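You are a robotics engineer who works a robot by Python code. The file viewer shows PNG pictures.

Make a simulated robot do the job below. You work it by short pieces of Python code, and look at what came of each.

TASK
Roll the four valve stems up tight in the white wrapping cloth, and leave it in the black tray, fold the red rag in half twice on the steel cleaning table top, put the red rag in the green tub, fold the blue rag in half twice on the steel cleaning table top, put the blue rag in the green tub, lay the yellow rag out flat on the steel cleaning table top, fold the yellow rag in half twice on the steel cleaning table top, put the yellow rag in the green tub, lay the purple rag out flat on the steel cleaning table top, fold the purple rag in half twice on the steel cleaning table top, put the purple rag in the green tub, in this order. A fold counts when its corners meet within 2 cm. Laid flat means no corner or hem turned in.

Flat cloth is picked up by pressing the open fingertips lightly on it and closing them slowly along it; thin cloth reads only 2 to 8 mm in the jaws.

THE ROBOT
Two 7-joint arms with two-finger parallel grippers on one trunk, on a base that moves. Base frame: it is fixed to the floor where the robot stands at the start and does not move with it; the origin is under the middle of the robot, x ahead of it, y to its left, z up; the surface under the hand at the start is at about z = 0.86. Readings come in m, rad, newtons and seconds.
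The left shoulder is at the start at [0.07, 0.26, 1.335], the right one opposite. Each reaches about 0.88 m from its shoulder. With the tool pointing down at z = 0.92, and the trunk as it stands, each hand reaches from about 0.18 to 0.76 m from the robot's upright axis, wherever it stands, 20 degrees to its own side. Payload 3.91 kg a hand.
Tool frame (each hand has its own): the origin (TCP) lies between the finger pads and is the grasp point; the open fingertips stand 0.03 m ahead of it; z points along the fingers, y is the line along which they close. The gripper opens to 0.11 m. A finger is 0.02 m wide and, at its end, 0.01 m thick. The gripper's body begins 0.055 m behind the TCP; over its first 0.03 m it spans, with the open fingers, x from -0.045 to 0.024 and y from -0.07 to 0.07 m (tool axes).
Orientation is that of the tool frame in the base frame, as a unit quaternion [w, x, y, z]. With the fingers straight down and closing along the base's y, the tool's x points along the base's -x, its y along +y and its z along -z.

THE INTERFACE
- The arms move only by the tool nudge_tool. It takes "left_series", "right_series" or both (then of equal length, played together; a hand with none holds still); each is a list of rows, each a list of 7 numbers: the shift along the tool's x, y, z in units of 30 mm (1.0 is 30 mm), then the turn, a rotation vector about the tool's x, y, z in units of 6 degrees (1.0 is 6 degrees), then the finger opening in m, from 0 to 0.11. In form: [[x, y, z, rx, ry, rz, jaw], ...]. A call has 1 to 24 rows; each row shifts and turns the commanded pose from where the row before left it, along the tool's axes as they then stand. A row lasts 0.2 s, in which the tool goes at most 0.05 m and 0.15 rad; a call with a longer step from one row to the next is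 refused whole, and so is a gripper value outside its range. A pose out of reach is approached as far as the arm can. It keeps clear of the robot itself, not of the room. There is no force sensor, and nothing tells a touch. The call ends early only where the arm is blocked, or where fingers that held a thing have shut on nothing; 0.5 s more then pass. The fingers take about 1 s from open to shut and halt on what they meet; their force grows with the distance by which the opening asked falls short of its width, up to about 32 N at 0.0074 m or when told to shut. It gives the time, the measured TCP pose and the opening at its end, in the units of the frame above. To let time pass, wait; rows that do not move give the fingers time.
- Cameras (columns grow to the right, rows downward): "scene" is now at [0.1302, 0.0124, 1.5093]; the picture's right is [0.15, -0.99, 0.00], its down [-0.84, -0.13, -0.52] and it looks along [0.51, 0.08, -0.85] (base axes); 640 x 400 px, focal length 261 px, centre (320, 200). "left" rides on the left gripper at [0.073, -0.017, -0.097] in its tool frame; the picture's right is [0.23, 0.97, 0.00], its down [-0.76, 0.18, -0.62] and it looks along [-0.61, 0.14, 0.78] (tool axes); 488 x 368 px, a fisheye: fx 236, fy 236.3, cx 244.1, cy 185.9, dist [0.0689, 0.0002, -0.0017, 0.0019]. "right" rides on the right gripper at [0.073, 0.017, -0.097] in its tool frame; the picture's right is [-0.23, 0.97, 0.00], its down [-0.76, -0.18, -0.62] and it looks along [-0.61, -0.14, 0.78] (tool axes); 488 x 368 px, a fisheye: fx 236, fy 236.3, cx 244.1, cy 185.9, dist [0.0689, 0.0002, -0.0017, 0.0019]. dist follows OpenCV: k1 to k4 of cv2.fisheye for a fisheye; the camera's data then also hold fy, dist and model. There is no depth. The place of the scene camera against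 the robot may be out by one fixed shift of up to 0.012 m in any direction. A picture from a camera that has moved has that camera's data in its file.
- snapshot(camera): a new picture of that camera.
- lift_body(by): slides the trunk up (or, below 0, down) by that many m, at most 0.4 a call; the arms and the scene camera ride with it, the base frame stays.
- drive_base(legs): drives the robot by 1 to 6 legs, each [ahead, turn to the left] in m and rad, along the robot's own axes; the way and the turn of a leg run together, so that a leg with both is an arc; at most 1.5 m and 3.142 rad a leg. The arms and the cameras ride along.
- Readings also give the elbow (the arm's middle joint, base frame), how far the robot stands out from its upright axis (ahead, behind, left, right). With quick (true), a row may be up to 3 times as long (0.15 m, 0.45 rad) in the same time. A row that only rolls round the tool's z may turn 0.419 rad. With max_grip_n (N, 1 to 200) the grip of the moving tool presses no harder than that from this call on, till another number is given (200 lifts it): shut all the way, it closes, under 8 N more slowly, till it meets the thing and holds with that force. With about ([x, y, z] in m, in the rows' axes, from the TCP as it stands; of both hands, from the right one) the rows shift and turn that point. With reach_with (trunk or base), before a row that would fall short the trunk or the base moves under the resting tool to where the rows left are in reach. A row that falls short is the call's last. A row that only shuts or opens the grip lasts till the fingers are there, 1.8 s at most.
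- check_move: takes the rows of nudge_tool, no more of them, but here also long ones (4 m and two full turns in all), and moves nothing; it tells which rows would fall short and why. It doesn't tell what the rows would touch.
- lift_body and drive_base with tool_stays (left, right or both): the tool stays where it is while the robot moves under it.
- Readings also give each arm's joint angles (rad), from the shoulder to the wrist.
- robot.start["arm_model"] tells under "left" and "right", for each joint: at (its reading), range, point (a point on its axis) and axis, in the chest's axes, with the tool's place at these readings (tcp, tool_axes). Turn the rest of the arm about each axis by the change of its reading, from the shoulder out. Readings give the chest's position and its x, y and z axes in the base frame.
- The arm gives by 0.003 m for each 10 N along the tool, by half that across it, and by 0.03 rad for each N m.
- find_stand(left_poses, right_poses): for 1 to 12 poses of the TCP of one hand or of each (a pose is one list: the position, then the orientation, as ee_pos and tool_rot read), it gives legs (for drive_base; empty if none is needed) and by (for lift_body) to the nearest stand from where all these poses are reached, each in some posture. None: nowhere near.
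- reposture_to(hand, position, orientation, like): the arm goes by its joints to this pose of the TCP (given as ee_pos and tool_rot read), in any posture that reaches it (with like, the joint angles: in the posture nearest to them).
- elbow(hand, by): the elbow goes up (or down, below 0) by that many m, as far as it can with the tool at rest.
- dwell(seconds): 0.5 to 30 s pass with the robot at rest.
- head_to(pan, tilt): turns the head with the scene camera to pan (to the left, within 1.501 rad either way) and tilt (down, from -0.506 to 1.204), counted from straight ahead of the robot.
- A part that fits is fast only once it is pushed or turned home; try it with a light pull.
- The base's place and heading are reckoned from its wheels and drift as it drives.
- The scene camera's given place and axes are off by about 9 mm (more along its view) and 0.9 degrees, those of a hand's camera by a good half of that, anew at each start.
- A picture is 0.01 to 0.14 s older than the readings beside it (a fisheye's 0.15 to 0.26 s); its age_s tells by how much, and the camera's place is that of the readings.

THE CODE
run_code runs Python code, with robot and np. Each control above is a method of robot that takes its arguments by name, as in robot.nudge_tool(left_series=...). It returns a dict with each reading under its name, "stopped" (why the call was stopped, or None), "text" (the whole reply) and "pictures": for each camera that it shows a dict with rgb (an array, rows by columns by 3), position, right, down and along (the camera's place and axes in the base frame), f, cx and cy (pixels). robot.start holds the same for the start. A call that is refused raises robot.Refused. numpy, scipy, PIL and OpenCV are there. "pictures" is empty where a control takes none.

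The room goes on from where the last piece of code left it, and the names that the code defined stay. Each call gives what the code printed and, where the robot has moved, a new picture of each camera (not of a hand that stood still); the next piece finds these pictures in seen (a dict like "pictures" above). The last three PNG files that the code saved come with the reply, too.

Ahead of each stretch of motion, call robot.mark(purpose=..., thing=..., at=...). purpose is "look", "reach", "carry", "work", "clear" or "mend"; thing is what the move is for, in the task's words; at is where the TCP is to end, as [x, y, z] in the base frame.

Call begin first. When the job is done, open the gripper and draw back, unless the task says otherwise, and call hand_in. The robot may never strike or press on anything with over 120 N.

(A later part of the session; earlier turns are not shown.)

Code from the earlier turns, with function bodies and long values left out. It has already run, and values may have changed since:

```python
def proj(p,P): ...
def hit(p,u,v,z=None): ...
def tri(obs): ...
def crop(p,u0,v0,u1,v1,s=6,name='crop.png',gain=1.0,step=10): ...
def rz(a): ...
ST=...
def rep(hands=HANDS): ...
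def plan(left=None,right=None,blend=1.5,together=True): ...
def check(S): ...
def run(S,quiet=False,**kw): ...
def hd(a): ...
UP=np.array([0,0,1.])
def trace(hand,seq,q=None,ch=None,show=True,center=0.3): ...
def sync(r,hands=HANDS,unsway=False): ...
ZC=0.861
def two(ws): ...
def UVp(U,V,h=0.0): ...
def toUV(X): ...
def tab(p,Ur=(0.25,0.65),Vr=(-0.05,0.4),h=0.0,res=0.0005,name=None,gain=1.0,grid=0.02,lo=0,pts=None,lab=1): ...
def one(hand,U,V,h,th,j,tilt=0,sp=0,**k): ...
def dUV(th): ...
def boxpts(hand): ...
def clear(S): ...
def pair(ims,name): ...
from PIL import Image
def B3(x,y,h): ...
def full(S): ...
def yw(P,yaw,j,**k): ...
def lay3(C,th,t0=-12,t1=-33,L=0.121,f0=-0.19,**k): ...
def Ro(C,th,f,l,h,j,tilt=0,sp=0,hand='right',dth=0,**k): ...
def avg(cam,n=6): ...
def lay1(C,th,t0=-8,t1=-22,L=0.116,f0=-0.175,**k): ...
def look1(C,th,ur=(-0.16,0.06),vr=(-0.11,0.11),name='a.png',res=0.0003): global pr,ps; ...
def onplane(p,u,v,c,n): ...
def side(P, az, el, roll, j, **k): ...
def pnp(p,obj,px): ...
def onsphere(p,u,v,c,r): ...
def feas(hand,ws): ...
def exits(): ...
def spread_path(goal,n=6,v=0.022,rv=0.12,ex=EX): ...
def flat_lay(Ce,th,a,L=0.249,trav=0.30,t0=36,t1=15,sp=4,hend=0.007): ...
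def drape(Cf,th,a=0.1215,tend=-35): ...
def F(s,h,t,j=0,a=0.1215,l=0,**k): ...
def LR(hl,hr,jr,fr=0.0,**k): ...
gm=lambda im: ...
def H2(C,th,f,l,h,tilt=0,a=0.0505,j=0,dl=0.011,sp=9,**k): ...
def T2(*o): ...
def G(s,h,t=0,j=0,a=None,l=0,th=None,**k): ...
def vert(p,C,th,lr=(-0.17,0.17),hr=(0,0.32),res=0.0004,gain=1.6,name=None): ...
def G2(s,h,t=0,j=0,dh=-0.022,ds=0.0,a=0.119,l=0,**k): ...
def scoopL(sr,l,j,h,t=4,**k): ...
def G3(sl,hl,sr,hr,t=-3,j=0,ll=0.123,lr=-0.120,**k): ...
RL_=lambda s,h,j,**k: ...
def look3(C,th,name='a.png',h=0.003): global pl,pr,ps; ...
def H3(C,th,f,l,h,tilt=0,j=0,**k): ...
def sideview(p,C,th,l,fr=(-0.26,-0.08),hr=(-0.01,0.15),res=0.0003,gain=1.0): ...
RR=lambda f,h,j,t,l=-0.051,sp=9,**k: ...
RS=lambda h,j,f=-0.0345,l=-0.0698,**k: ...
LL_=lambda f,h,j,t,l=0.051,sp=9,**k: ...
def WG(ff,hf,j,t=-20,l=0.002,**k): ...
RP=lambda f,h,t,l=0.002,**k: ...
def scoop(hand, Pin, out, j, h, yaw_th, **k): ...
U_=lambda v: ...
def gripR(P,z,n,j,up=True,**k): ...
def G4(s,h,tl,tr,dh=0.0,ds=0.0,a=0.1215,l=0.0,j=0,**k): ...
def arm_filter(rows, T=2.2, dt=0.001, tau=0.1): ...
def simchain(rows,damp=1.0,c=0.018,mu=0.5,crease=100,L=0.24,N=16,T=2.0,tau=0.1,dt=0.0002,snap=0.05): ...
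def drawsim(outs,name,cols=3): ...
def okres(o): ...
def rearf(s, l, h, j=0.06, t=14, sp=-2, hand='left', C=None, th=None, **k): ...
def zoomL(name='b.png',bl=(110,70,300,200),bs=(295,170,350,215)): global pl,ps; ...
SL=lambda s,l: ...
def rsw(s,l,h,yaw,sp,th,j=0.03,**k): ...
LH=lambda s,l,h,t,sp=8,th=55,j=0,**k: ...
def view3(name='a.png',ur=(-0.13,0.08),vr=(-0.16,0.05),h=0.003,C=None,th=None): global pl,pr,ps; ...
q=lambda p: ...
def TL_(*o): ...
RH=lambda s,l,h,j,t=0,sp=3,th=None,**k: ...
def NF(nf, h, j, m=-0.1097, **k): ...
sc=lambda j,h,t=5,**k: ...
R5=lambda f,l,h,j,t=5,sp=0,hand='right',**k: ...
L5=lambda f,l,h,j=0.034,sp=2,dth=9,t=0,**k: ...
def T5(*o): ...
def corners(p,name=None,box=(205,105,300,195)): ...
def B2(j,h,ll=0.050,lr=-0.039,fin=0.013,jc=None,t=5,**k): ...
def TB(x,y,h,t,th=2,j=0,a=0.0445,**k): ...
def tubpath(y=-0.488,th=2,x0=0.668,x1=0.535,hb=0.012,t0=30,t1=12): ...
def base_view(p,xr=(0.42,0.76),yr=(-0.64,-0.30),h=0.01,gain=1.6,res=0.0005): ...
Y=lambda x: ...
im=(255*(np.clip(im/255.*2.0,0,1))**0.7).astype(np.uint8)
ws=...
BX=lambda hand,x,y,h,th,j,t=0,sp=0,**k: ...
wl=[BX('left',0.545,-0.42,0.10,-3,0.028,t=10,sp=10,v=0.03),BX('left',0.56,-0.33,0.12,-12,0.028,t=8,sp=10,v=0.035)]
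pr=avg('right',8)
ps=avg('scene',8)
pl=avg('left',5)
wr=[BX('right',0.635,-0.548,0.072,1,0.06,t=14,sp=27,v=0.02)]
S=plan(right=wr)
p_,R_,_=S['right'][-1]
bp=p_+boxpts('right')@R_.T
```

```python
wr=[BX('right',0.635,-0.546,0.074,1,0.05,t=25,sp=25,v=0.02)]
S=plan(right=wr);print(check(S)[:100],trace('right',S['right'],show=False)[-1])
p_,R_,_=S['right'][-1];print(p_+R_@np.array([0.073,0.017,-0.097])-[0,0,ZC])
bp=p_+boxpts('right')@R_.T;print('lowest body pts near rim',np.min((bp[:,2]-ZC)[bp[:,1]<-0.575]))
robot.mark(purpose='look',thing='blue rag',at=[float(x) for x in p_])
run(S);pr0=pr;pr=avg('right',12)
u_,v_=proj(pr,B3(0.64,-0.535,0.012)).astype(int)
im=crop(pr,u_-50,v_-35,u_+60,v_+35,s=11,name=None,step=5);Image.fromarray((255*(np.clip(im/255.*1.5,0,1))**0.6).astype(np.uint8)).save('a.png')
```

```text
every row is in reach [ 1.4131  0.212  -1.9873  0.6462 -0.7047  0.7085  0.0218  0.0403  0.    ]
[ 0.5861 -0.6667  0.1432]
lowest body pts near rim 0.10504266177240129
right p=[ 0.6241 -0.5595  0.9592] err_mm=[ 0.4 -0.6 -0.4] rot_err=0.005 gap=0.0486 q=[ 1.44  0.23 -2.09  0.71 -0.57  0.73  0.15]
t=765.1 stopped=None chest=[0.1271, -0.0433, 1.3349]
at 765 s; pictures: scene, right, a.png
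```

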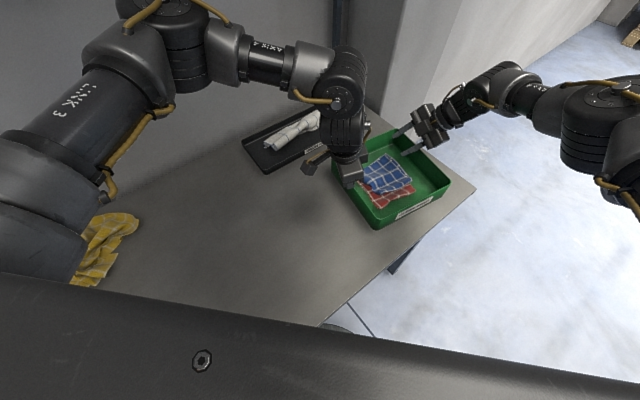

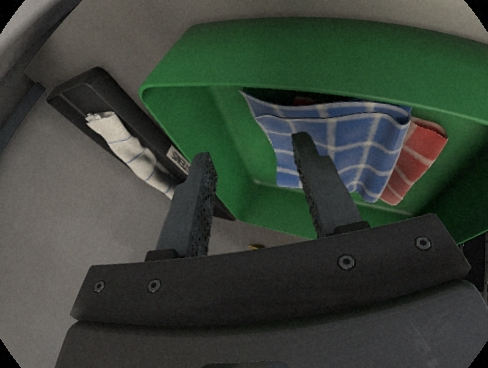

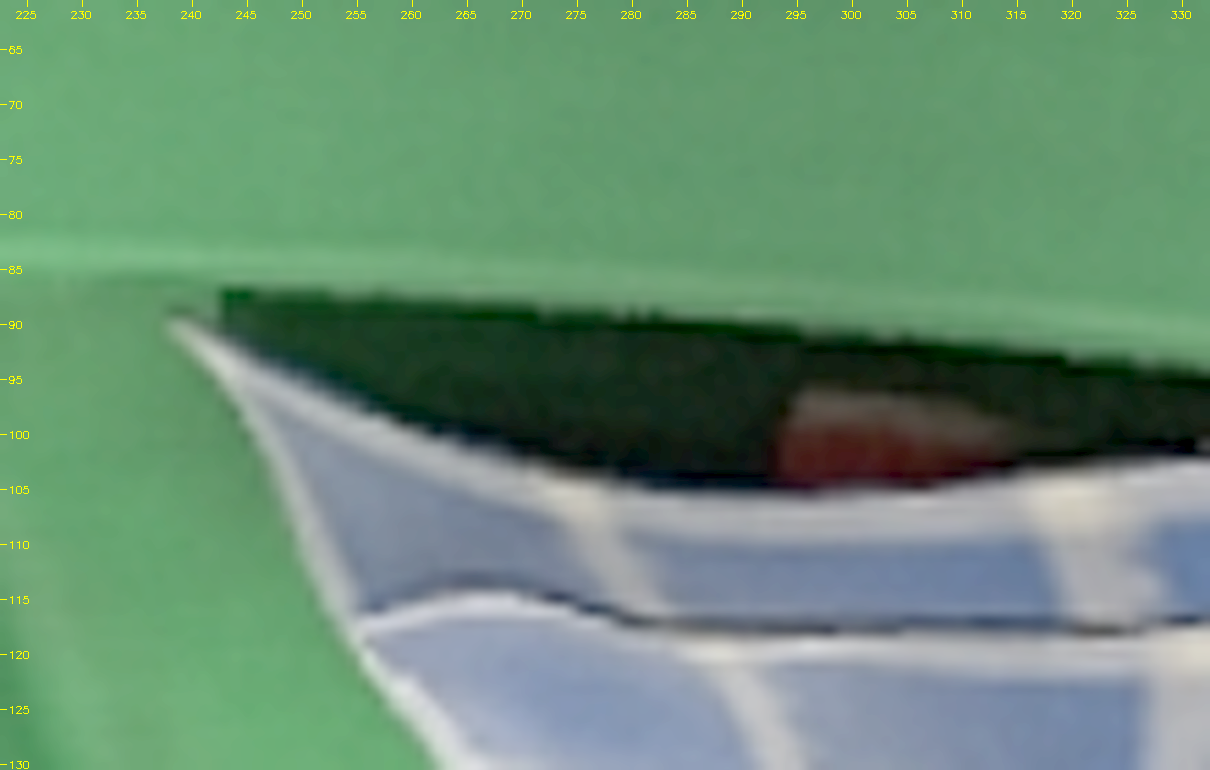

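```python
pr=avg('right',30)
im=crop(pr,232,82,345,115,s=14,name=None,step=5).astype(float);a_=(255*np.clip(im/45.,0,1)**0.9).astype(np.uint8)
bl=np.clip(128+(im[...,2]-im[...,1])*12,0,255).astype(np.uint8)
Image.fromarray(np.vstack([a_,np.stack([bl]*3,-1)])).save('a.png')
def TW(*o):
    X,e=tri(list(o));return np.round((X-[0,0,ZC])*1000,1),[float(x) for x in e]
print('TL',TW((pr0,220.5,105),(pr,238,89.5)),'BL',TW((pr0,242,131),(pr,255,118)),'TLr1',TW((pr0,260.5,112.5),(pr,276,105.5)),'red',TW((pr0,279.5,104),(pr,294.5,97)))
```

```text
TL (array([ 667.9, -541.7,   15.1]), [0.0003, 0.0003]) BL (array([ 652. , -525.3,   28.2]), [0.0001, 0.0001]) TLr1 (array([ 635.7, -537.5,   23.3]), [0.0006, 0.0006]) red (array([ 624.1, -535.4,   10. ]), [0.0002, 0.0002])
at 765 s; pictures: a.png
```

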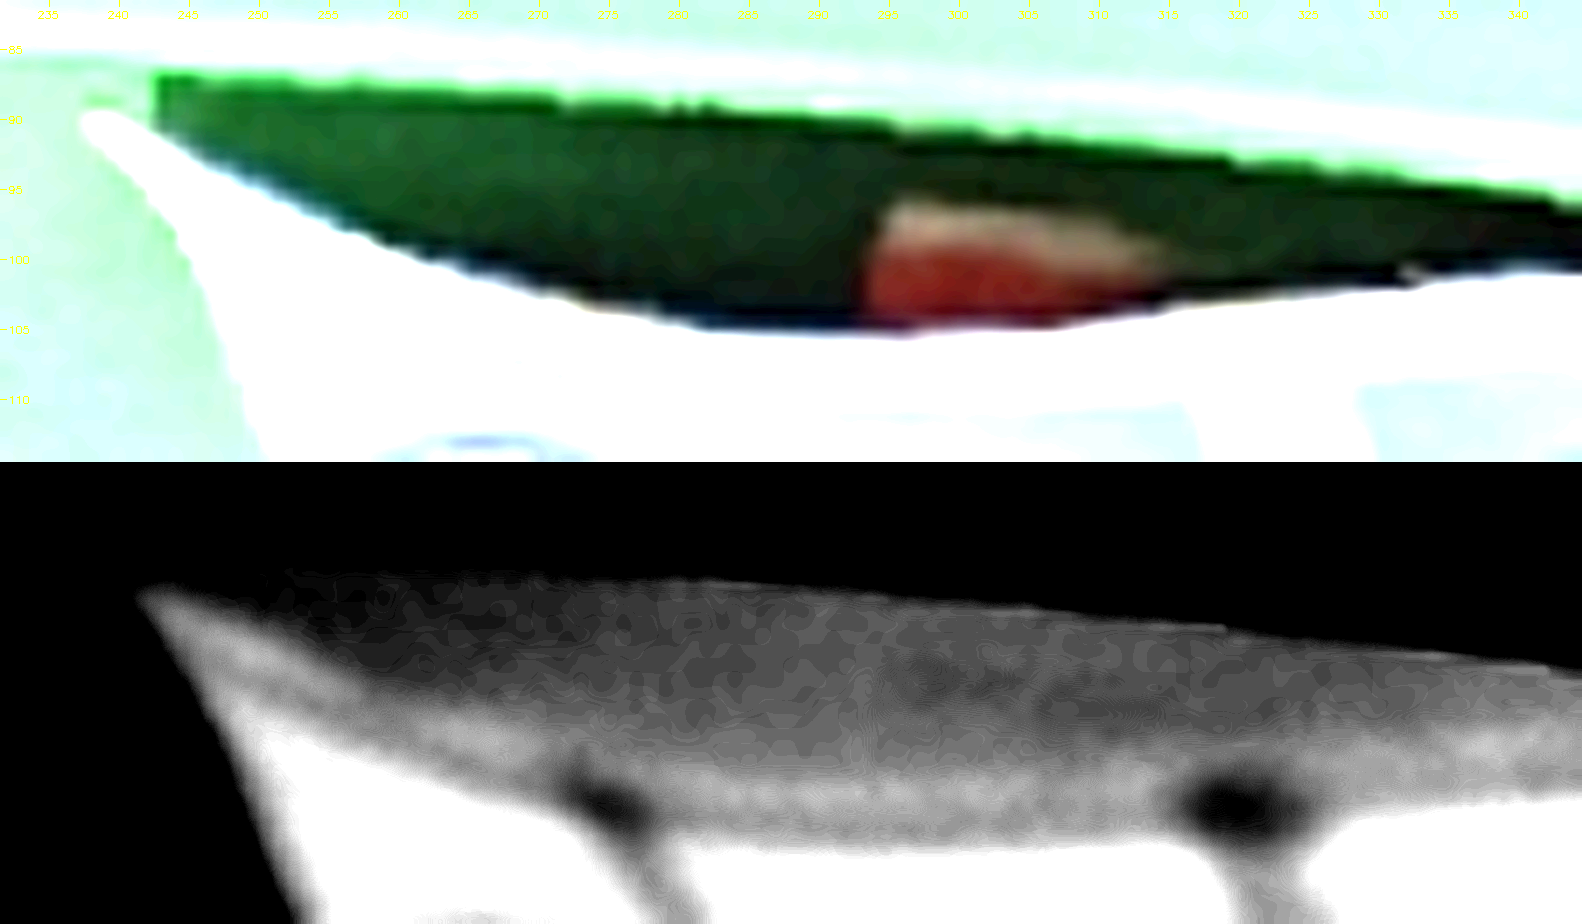

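```python
robot.mark(purpose='mend',thing='blue rag',at=[float(x) for x in B3(0.667,-0.541,0.04)])
r=robot.drive_base(legs=[[0.0,0.40]],tool_stays='right');print(r['stopped'],r['robot x, y, heading']);sync(r,unsway=True);rep()
pr1=avg('right',3);print('TL px',proj(pr1,B3(0.6679,-0.5417,0.0151)))
crop(q(pr1),200,60,340,150,s=8,name='a.png');
```

```text
None [0.1296, -0.0446, -0.195]
left p=[ 0.6337 -0.1323  1.0106] err_mm=[ 0.1 -0.3 -0.1] rot_err=0.000 gap=0.0279 q=[ 1.59  0.09 -1.83  1.68 -1.2  -0.2   1.96]
right p=[ 0.6286 -0.5566  0.9599] err_mm=[ 0.1 -0.3 -0.2] rot_err=0.000 gap=0.0486 q=[ 1.46  0.98 -2.    1.36 -0.54  0.39  0.2 ]
t=769.7 stopped=None chest=[0.1276, -0.0441, 1.3351]
TL px [241.6768  86.6965]
at 770 s; pictures: scene, right, left, a.png
```

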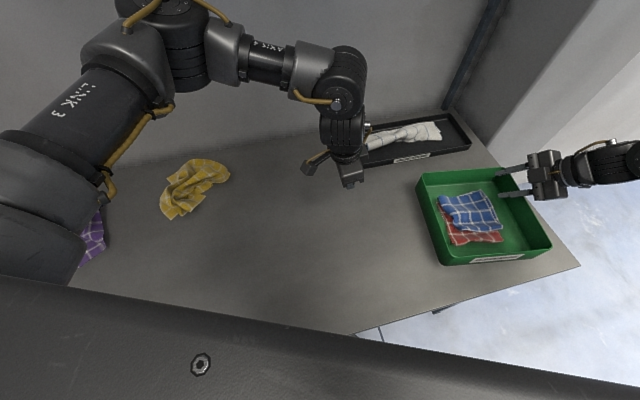

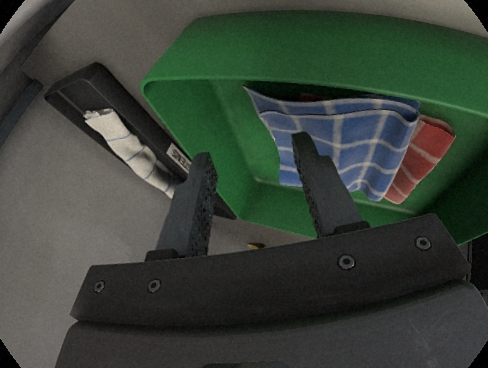

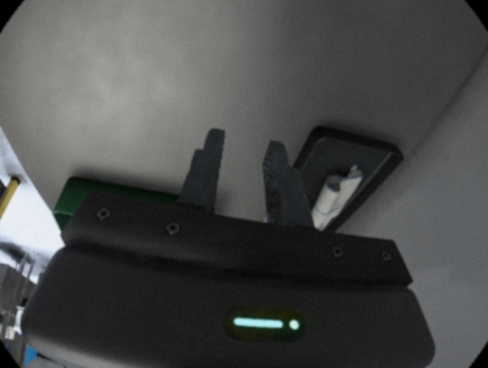

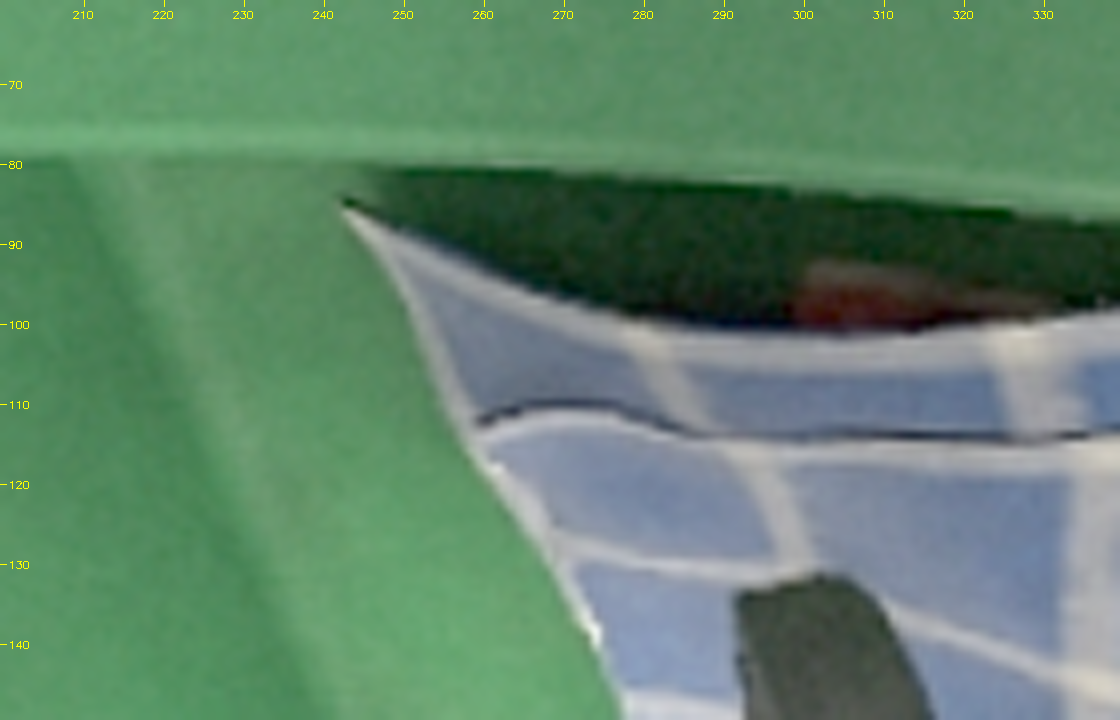

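```python
tipT=np.array([0.6675,-0.5412]);ud=hd(-49)[:2]
def DG(nr,h,j,t=-3,**k):
    # nr: distance of the rear finger's inner face behind the tip
    c=tipT+(-nr+j/2)*ud;return BX('right',c[0],c[1],h,-49,j,t=t,**k)
wr=[BX('right',0.652,-0.538,0.072,-25,0.035,t=10,sp=11,v=0.025),DG(0.0145,0.048,0.024,v=0.02)]
S=plan(right=wr);print(check(S)[:100],trace('right',S['right'],show=False)[-1])
run(S);pr=avg('right',6)
im=q(pr);
for P_,c_ in((B3(0.6679,-0.5417,0.0151),(255,0,255)),(B3(0.652,-0.5253,0.0282),(0,255,255))):
    u_,v_=proj(pr,P_);print(u_,v_)
crop(im,190,70,340,190,s=7,name='a.png');
```

```text
every row is in reach [ 1.488   0.4876 -2.0368  0.875  -1.149   0.3031  1.1146  0.0616  0.    ]
right p=[ 0.6667 -0.5412  0.9389] err_mm=[-0.2 -0.7 -0.1] rot_err=0.006 gap=0.0248 q=[ 1.47  0.5  -1.97  0.86 -1.18  0.27  1.08]
t=772.1 stopped=None chest=[0.1274, -0.0441, 1.3351]
246.02378728502697 134.2151579440829
280.02463124482597 133.481137627425
at 772 s; pictures: scene, right, a.png
```

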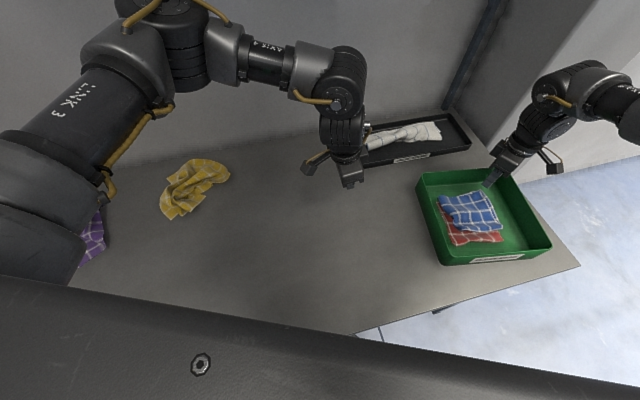

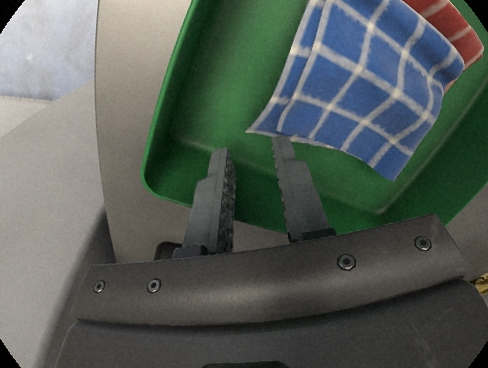

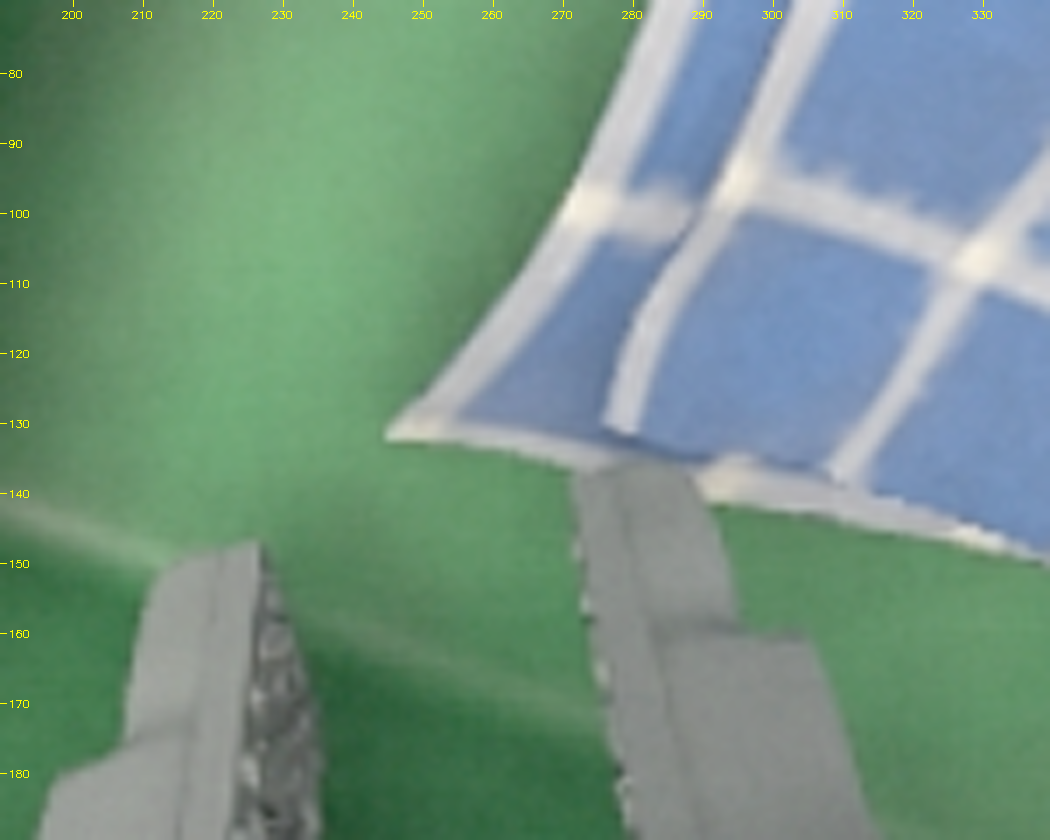

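```python
tipT=hit(pr,244.5,132,z=ZC+0.015)[:2];print(tipT)
S=plan(right=[DG(0.0145,0.02,0.024,v=0.015),DG(0.0145,0.0085,0.024,v=0.005)],blend=1.0);run(S);pr=avg('right',5)
crop(q(pr),190,90,340,210,s=7,name='a.png');
```

```text
[ 0.6669 -0.5435]
right p=[ 0.6654 -0.5432  0.8993] err_mm=[-0.8 -0.4 -0.2] rot_err=0.004 gap=0.0248 q=[ 1.39  0.45 -1.99  0.75 -1.12  0.29  1.04]
t=774.3 stopped=None chest=[0.1278, -0.0438, 1.3351]
at 774 s; pictures: scene, right, a.png
```

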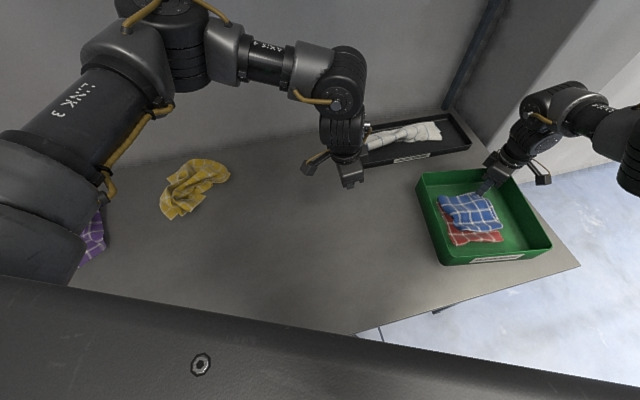

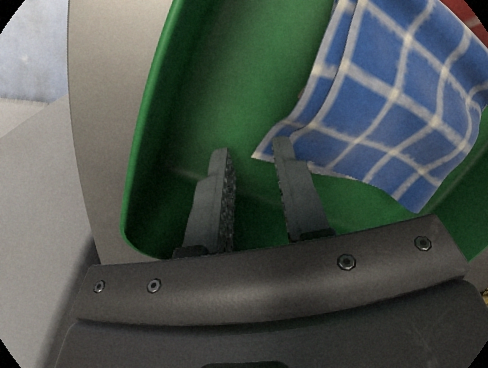

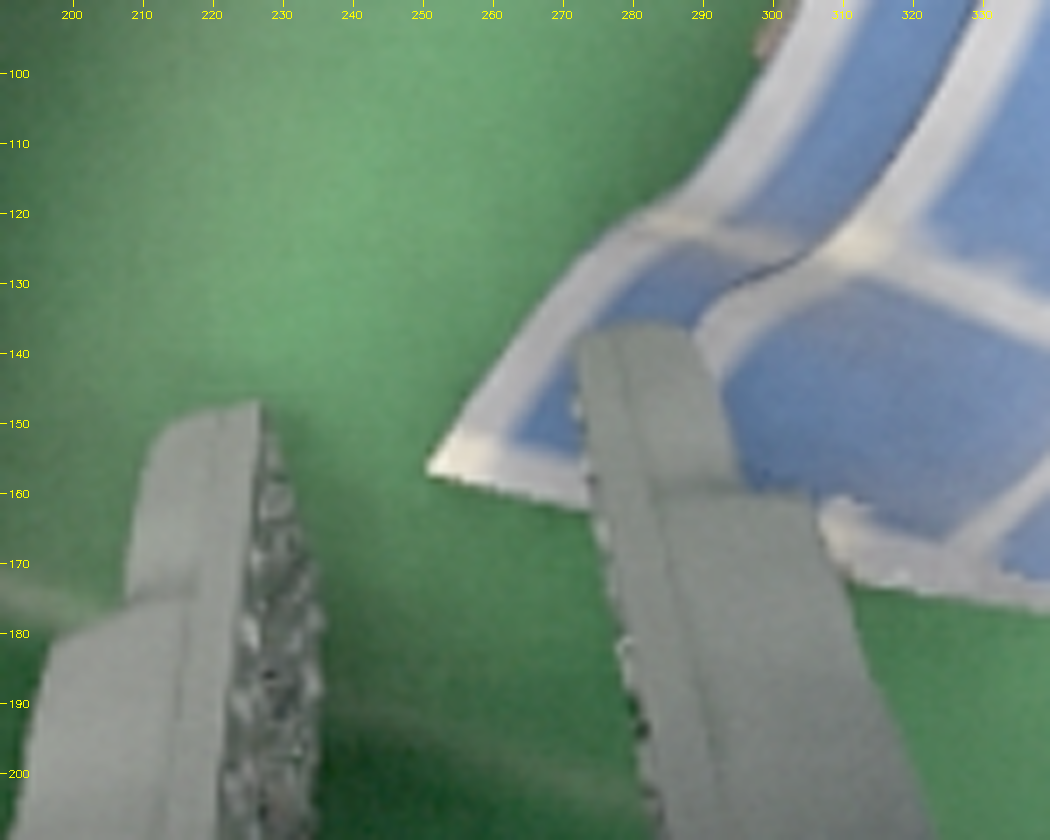

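```python
S=plan(right=[DG(0.0145,0.004,0.024,v=0.003)],blend=1.0);run(S);pr=avg('right',5)
crop(q(pr),190,90,340,210,s=7,name='a.png');
```

```text
right p=[ 0.6657 -0.5432  0.8965] err_mm=[-0.5 -0.4  1.5] rot_err=0.005 gap=0.0248 q=[ 1.38  0.44 -2.    0.72 -1.12  0.3   1.03]
t=775.2 stopped=None chest=[0.1273, -0.0433, 1.3352]
at 775 s; pictures: scene, a.png
```

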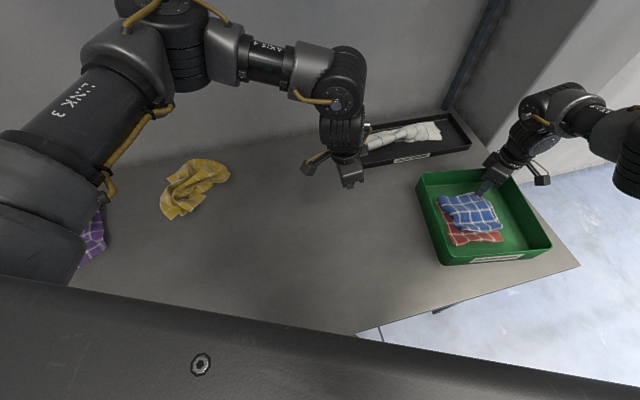

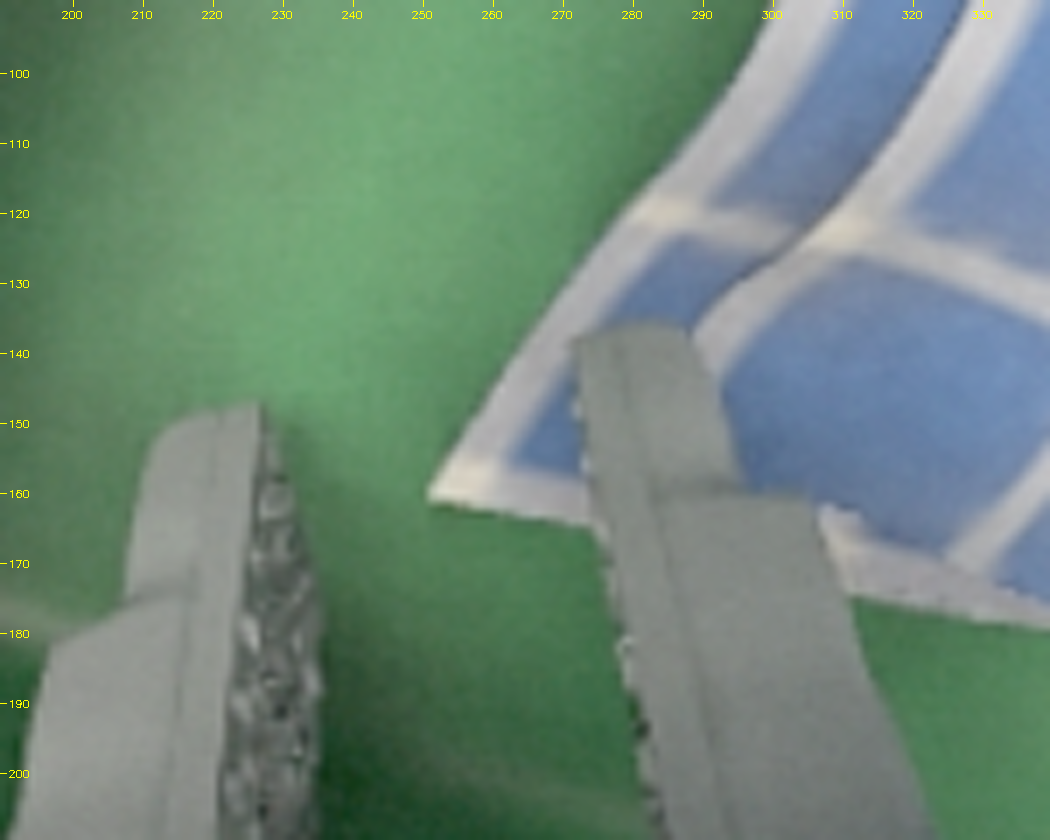

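```python
S={'right':[(w['p'],w['R'],w['j']) for w in [DG(0.0145,0.004,j) for j in(0.020,0.016,0.012,0.008)]+[DG(0.0145,0.0042,0.008)]]}
run(S);pr=avg('right',5)
crop(q(pr),200,100,330,200,s=8,name='a.png');
```

```text
right p=[ 0.6612 -0.5377  0.8968] err_mm=[ 0.2 -1.   1.6] rot_err=0.005 gap=0.0075 q=[ 1.39  0.47 -1.97  0.79 -1.12  0.26  1.06]
t=776.3 stopped=None chest=[0.1274, -0.0436, 1.3351]
at 776 s; pictures: scene, right, a.png
```

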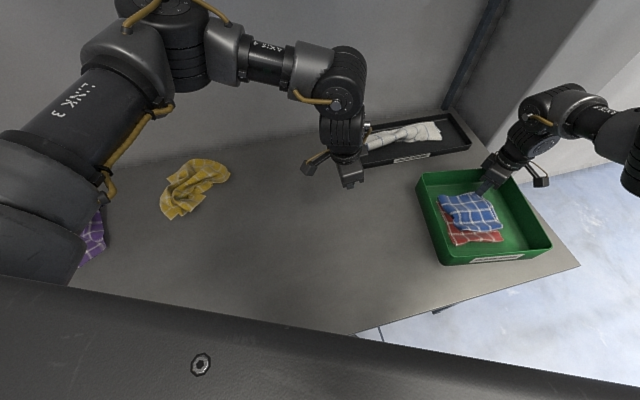

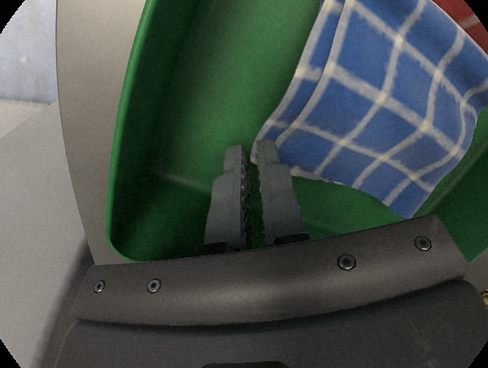

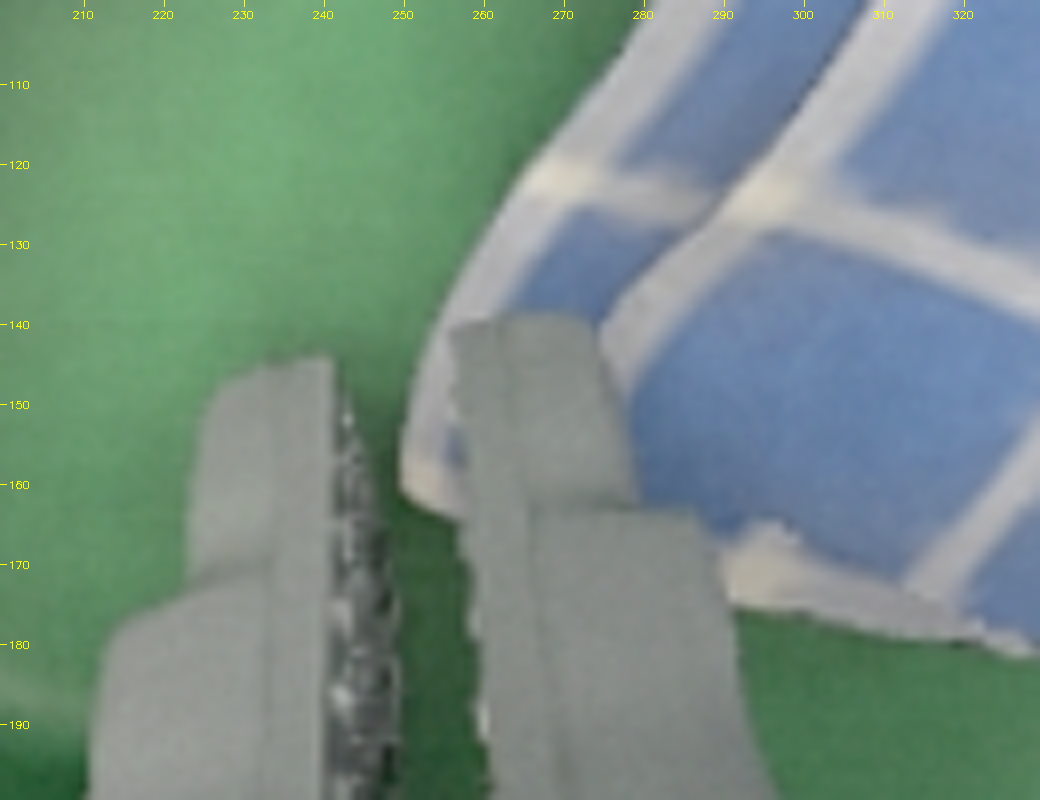

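```python
w=DG(0.0145,0.0042,0.002);run({'right':[(w['p'],w['R'],0.0),(w['p']+UP*0.0002,w['R'],0.0),(w['p'],w['R'],0.0)]});p1=avg('right',4)
robot.mark(purpose='clear',thing='blue rag',at=[float(x) for x in DG(0.0145,0.05,0.03)['p']])
S=plan(right=[DG(0.0145,0.007,0.014,n=1.5),DG(0.0145,0.022,0.024,v=0.01),DG(0.0145,0.05,0.03,v=0.018)],blend=1.0);run(S);pr=avg('right',6)
pair([crop(q(p1),210,100,320,200,s=7,name=None),crop(q(pr),220,80,330,180,s=7,name=None)],'a.png')
```

```text
right p=[ 0.6585 -0.5346  0.897 ] err_mm=[-0.5 -0.1  1.8] rot_err=0.005 gap=0.0000 q=[ 1.4   0.48 -2.02  0.84 -1.09  0.27  1.11]
t=777.0 stopped=None chest=[0.1273, -0.0433, 1.336]
right p=[ 0.6674 -0.5456  0.9406] err_mm=[-0.8 -0.6 -0.4] rot_err=0.005 gap=0.0282 q=[ 1.48  0.49 -2.02  0.85 -1.16  0.3   1.08]
t=778.7 stopped=None chest=[0.1278, -0.0439, 1.3359]
at 779 s; pictures: scene, right, a.png
```

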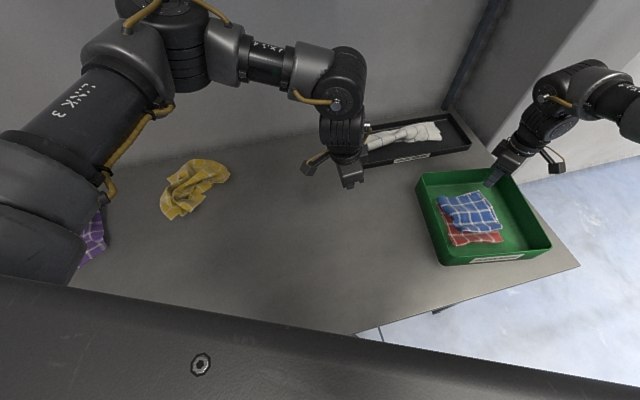

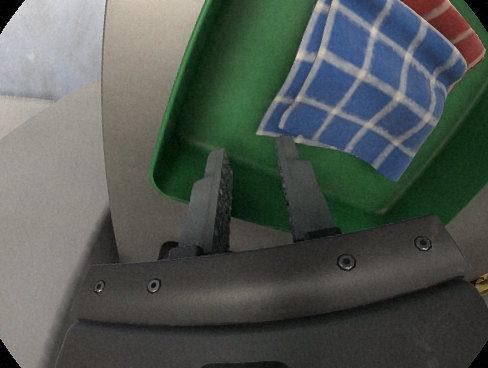

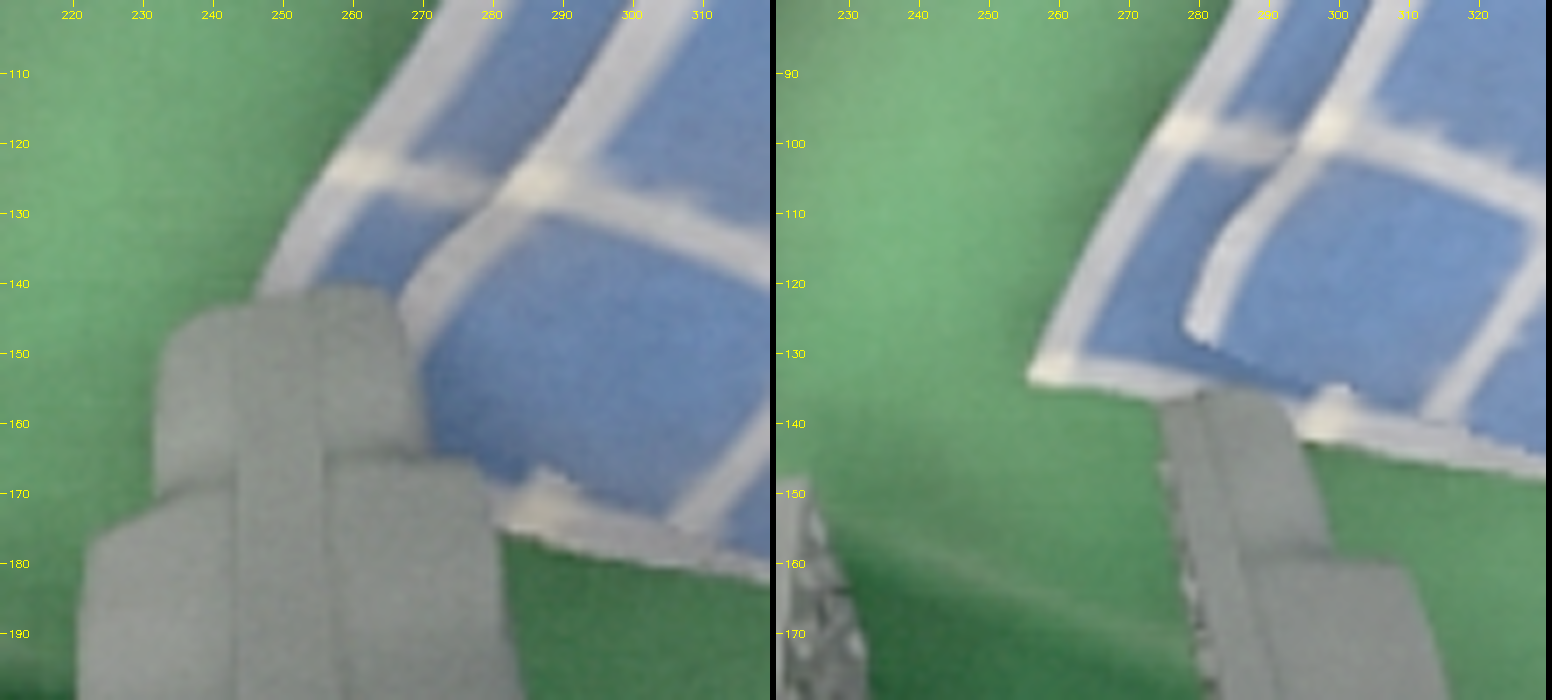

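```python
ps=avg('scene',12)
crop(q(ps),455,180,505,230,s=18,name='a.png',step=5)
for nm,uv in(('TL',(255.5,134)),('BL',(278,127)),('TLr1',(277,98)),('BLr7',(298.5,98))):
    print(nm,[(np.round((hit(pr,*uv,z=ZC+h_)-[0,0,ZC])*1000),np.round(proj(ps,hit(pr,*uv,z=ZC+h_)),1)) for h_ in(0.008,0.018,0.028)])
```

```text
TL [(array([ 669., -537.,    8.]), array([478.4, 189.9])), (array([ 665., -540.,   18.]), array([481.7, 189.1])), (array([ 661., -544.,   28.]), array([485.1, 188.2]))]
BL [(array([ 656., -525.,    8.]), array([475.8, 193.7])), (array([ 653., -529.,   18.]), array([479.3, 192.7])), (array([ 650., -533.,   28.]), array([482.8, 191.6]))]
TLr1 [(array([ 637., -537.,    8.]), array([482.4, 199.1])), (array([ 635., -541.,   18.]), array([485.6, 197.8])), (array([ 633., -544.,   28.]), array([488.8, 196.4]))]
BLr7 [(array([ 629., -524.,    8.]), array([478.6, 201.5])), (array([ 628., -528.,   18.]), array([482., 200.])), (array([ 626., -532.,   28.]), array([485.5, 198.5]))]
at 779 s; pictures: a.png
```

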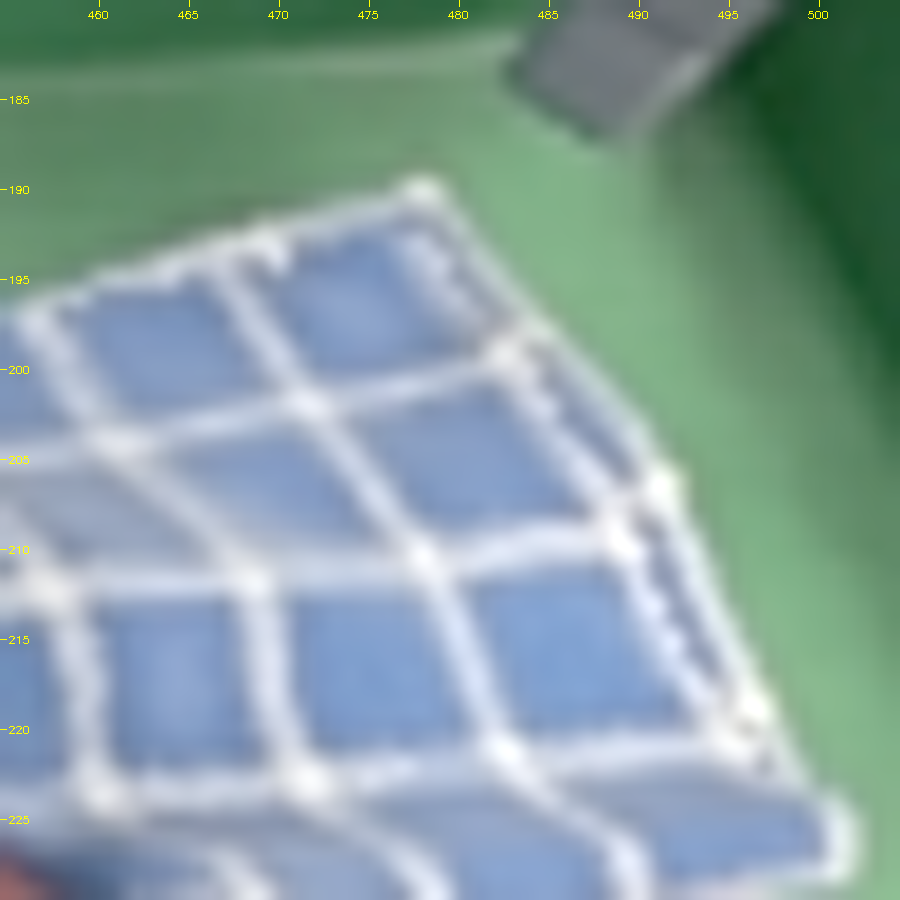

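```python
ps=avg('scene',16);psY0=ps
a_=tab(ps,Ur=(0.64,0.91),Vr=(0.01,0.29),res=0.0003,h=0.006,gain=1.9,grid=0.02)
pair([a_,crop(q(ps),150,150,240,230,s=10,name=None)],'a.png')
```

```text
at 779 s; pictures: a.png
```

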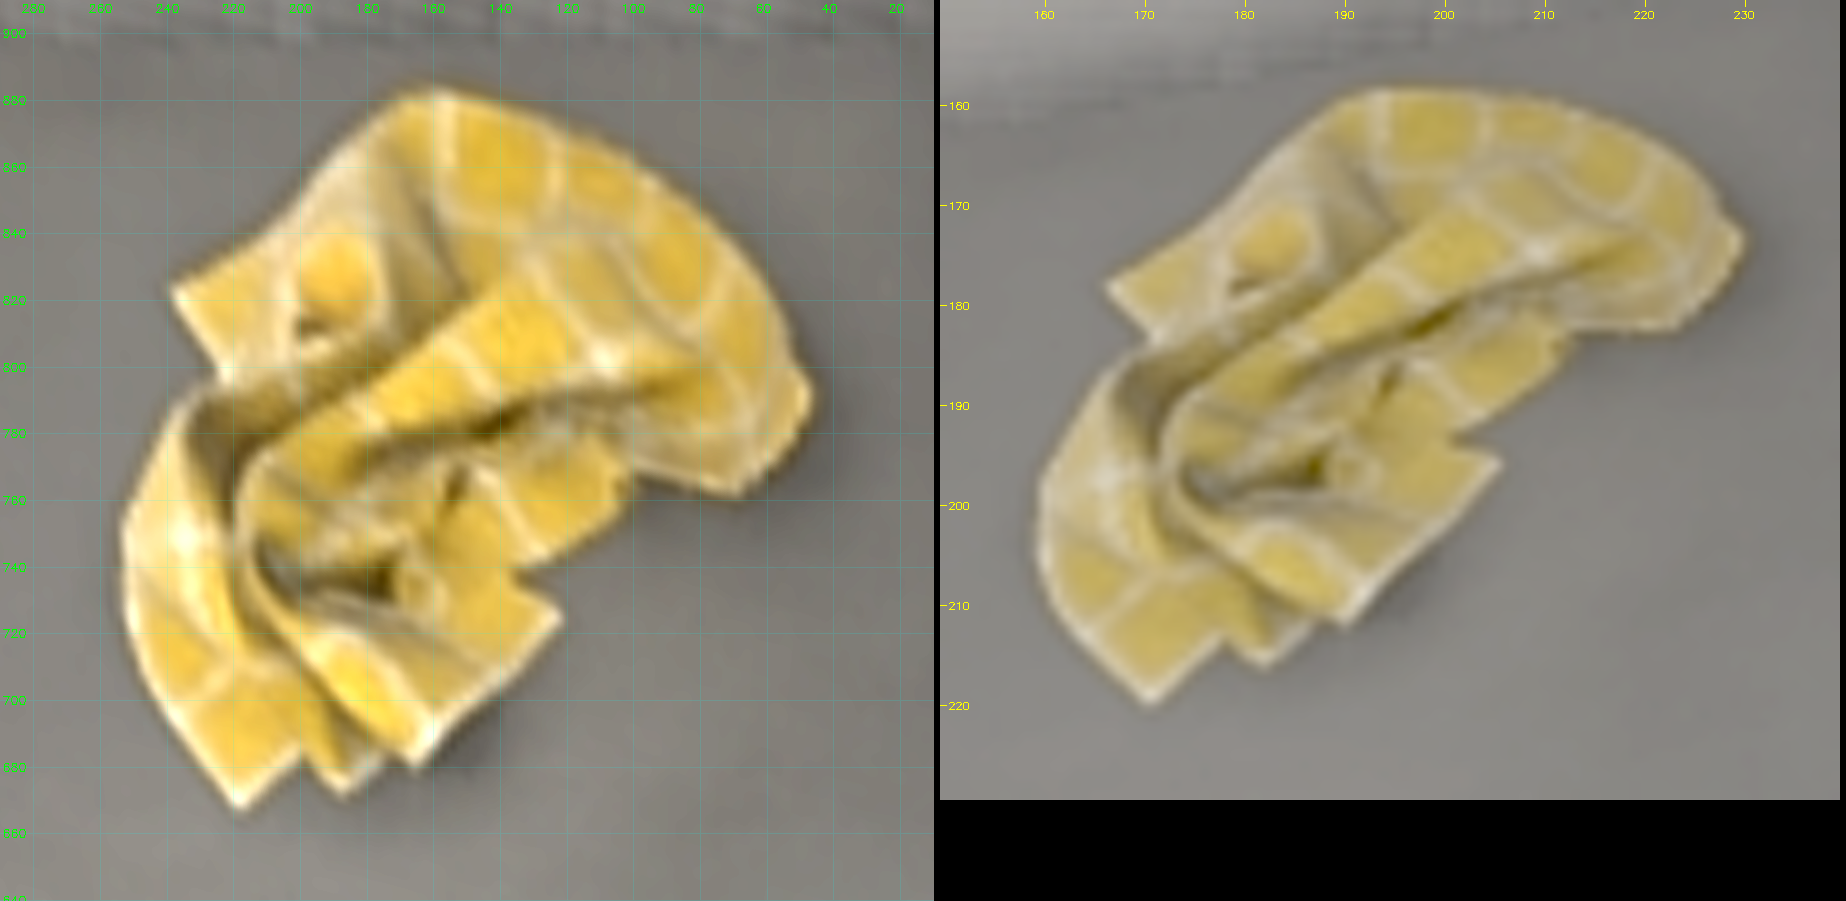

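```python
bx=np.array(ST['rd']['robot x, y, heading']);turn=np.radians(36)-bx[2];print(bx,np.degrees(turn))
def prerot(w,ang,c):
    Rz_=rz(-np.degrees(ang));c=np.array([c[0],c[1],0]);return dict(w,p=c+Rz_@(w['p']-c),R=Rz_@w['R'])
YA=np.array([0.667,0.219]);YB=np.array([0.725,0.122])
gl=one('left',*(YA-0.004*dUV(55)+0.008*dUV(145)),0.085,55,0.028,tilt=10,sp=9);gr=one('right',*(YB-0.004*dUV(55)-0.006*dUV(145)),0.085,55,0.028,tilt=10,sp=7)
wl=[dict(prerot(gl,turn,bx),n=9)];wr=[DG(0.0145,0.115,0.03,v=0.035),dict(prerot(gr,turn,bx),v=0.045)]
wr[1]['p']=wr[1]['p']+UP*0.02;wl[0]['p']=wl[0]['p']+UP*0.02
S=plan(left=wl,right=wr,together=False);print(clear(S).min(),check(S)[:100]);print(trace('left',S['left'],show=False)[-1],trace('right',S['right'],show=False)[-1])
print([np.round(toUV(S[h][-1][0]),3) for h in S])
```

```text
[ 0.1296 -0.0446 -0.195 ] 47.17267700505106
0.059 every row is in reach
[ 1.567   0.112  -1.8901  1.3215 -1.0989 -0.0967  1.5396  0.0185  0.    ] [ 1.5685  0.1741 -1.9084  1.2076 -1.0401  0.0917  0.7303  0.04    0.    ]
[array([ 0.695, -0.263,  0.134]), array([ 0.662, -0.394,  0.134])]
at 779 s; pictures: scene
```

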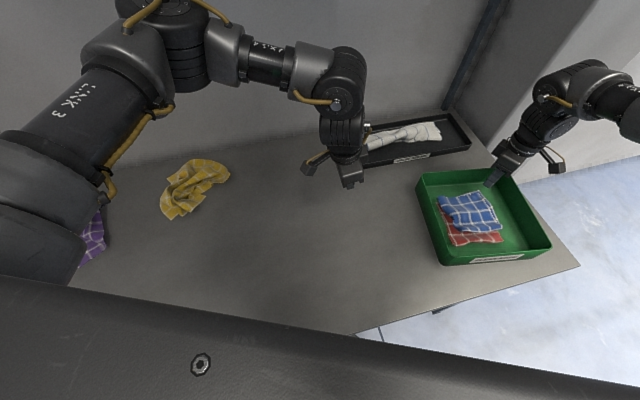

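```python
robot.mark(purpose='reach',thing='yellow rag',at=[float(x) for x in UVp(*YB,0.03)])
run(S)
r=robot.drive_base(legs=[[0.0,float(turn)]]);print(r['stopped'],r['robot x, y, heading']);sync(r,unsway=True);rep()
pl=avg('left',6);pr=avg('right',6);ps=avg('scene',6)
pair([tab(p,Ur=(0.63,0.90),Vr=(0.02,0.29),res=0.00035,h=0.004,gain=1.9,grid=0.02) for p in(pl,pr)],'a.png')
```

```text
left p=[ 0.7344 -0.1132  0.9948] err_mm=[-0.4 -0.1 -0.4] rot_err=0.003 gap=0.0279 q=[ 1.58  0.11 -1.91  1.33 -1.09 -0.09  1.56]
right p=[ 0.7296 -0.2484  0.9952] err_mm=[ 0.3 -0.4 -0.1] rot_err=0.002 gap=0.0282 q=[ 1.6   0.16 -1.97  1.22 -0.99  0.13  0.77]
t=781.5 stopped=None chest=[0.1278, -0.044, 1.3356]
None [0.1243, -0.0405, 0.622]
left p=[0.5934 0.3517 0.9945] err_mm=[ 0.6 -0.4 -0.1] rot_err=0.001 gap=0.0279 q=[ 1.58  0.11 -1.91  1.33 -1.09 -0.09  1.55]
right p=[0.6883 0.2557 0.9953] err_mm=[ 0.6 -0.4 -0.2] rot_err=0.001 gap=0.0282 q=[ 1.6   0.17 -1.97  1.23 -0.99  0.12  0.77]
t=784.1 stopped=None chest=[0.1284, -0.0441, 1.3356]
at 784 s; pictures: scene, right, left, a.png
```

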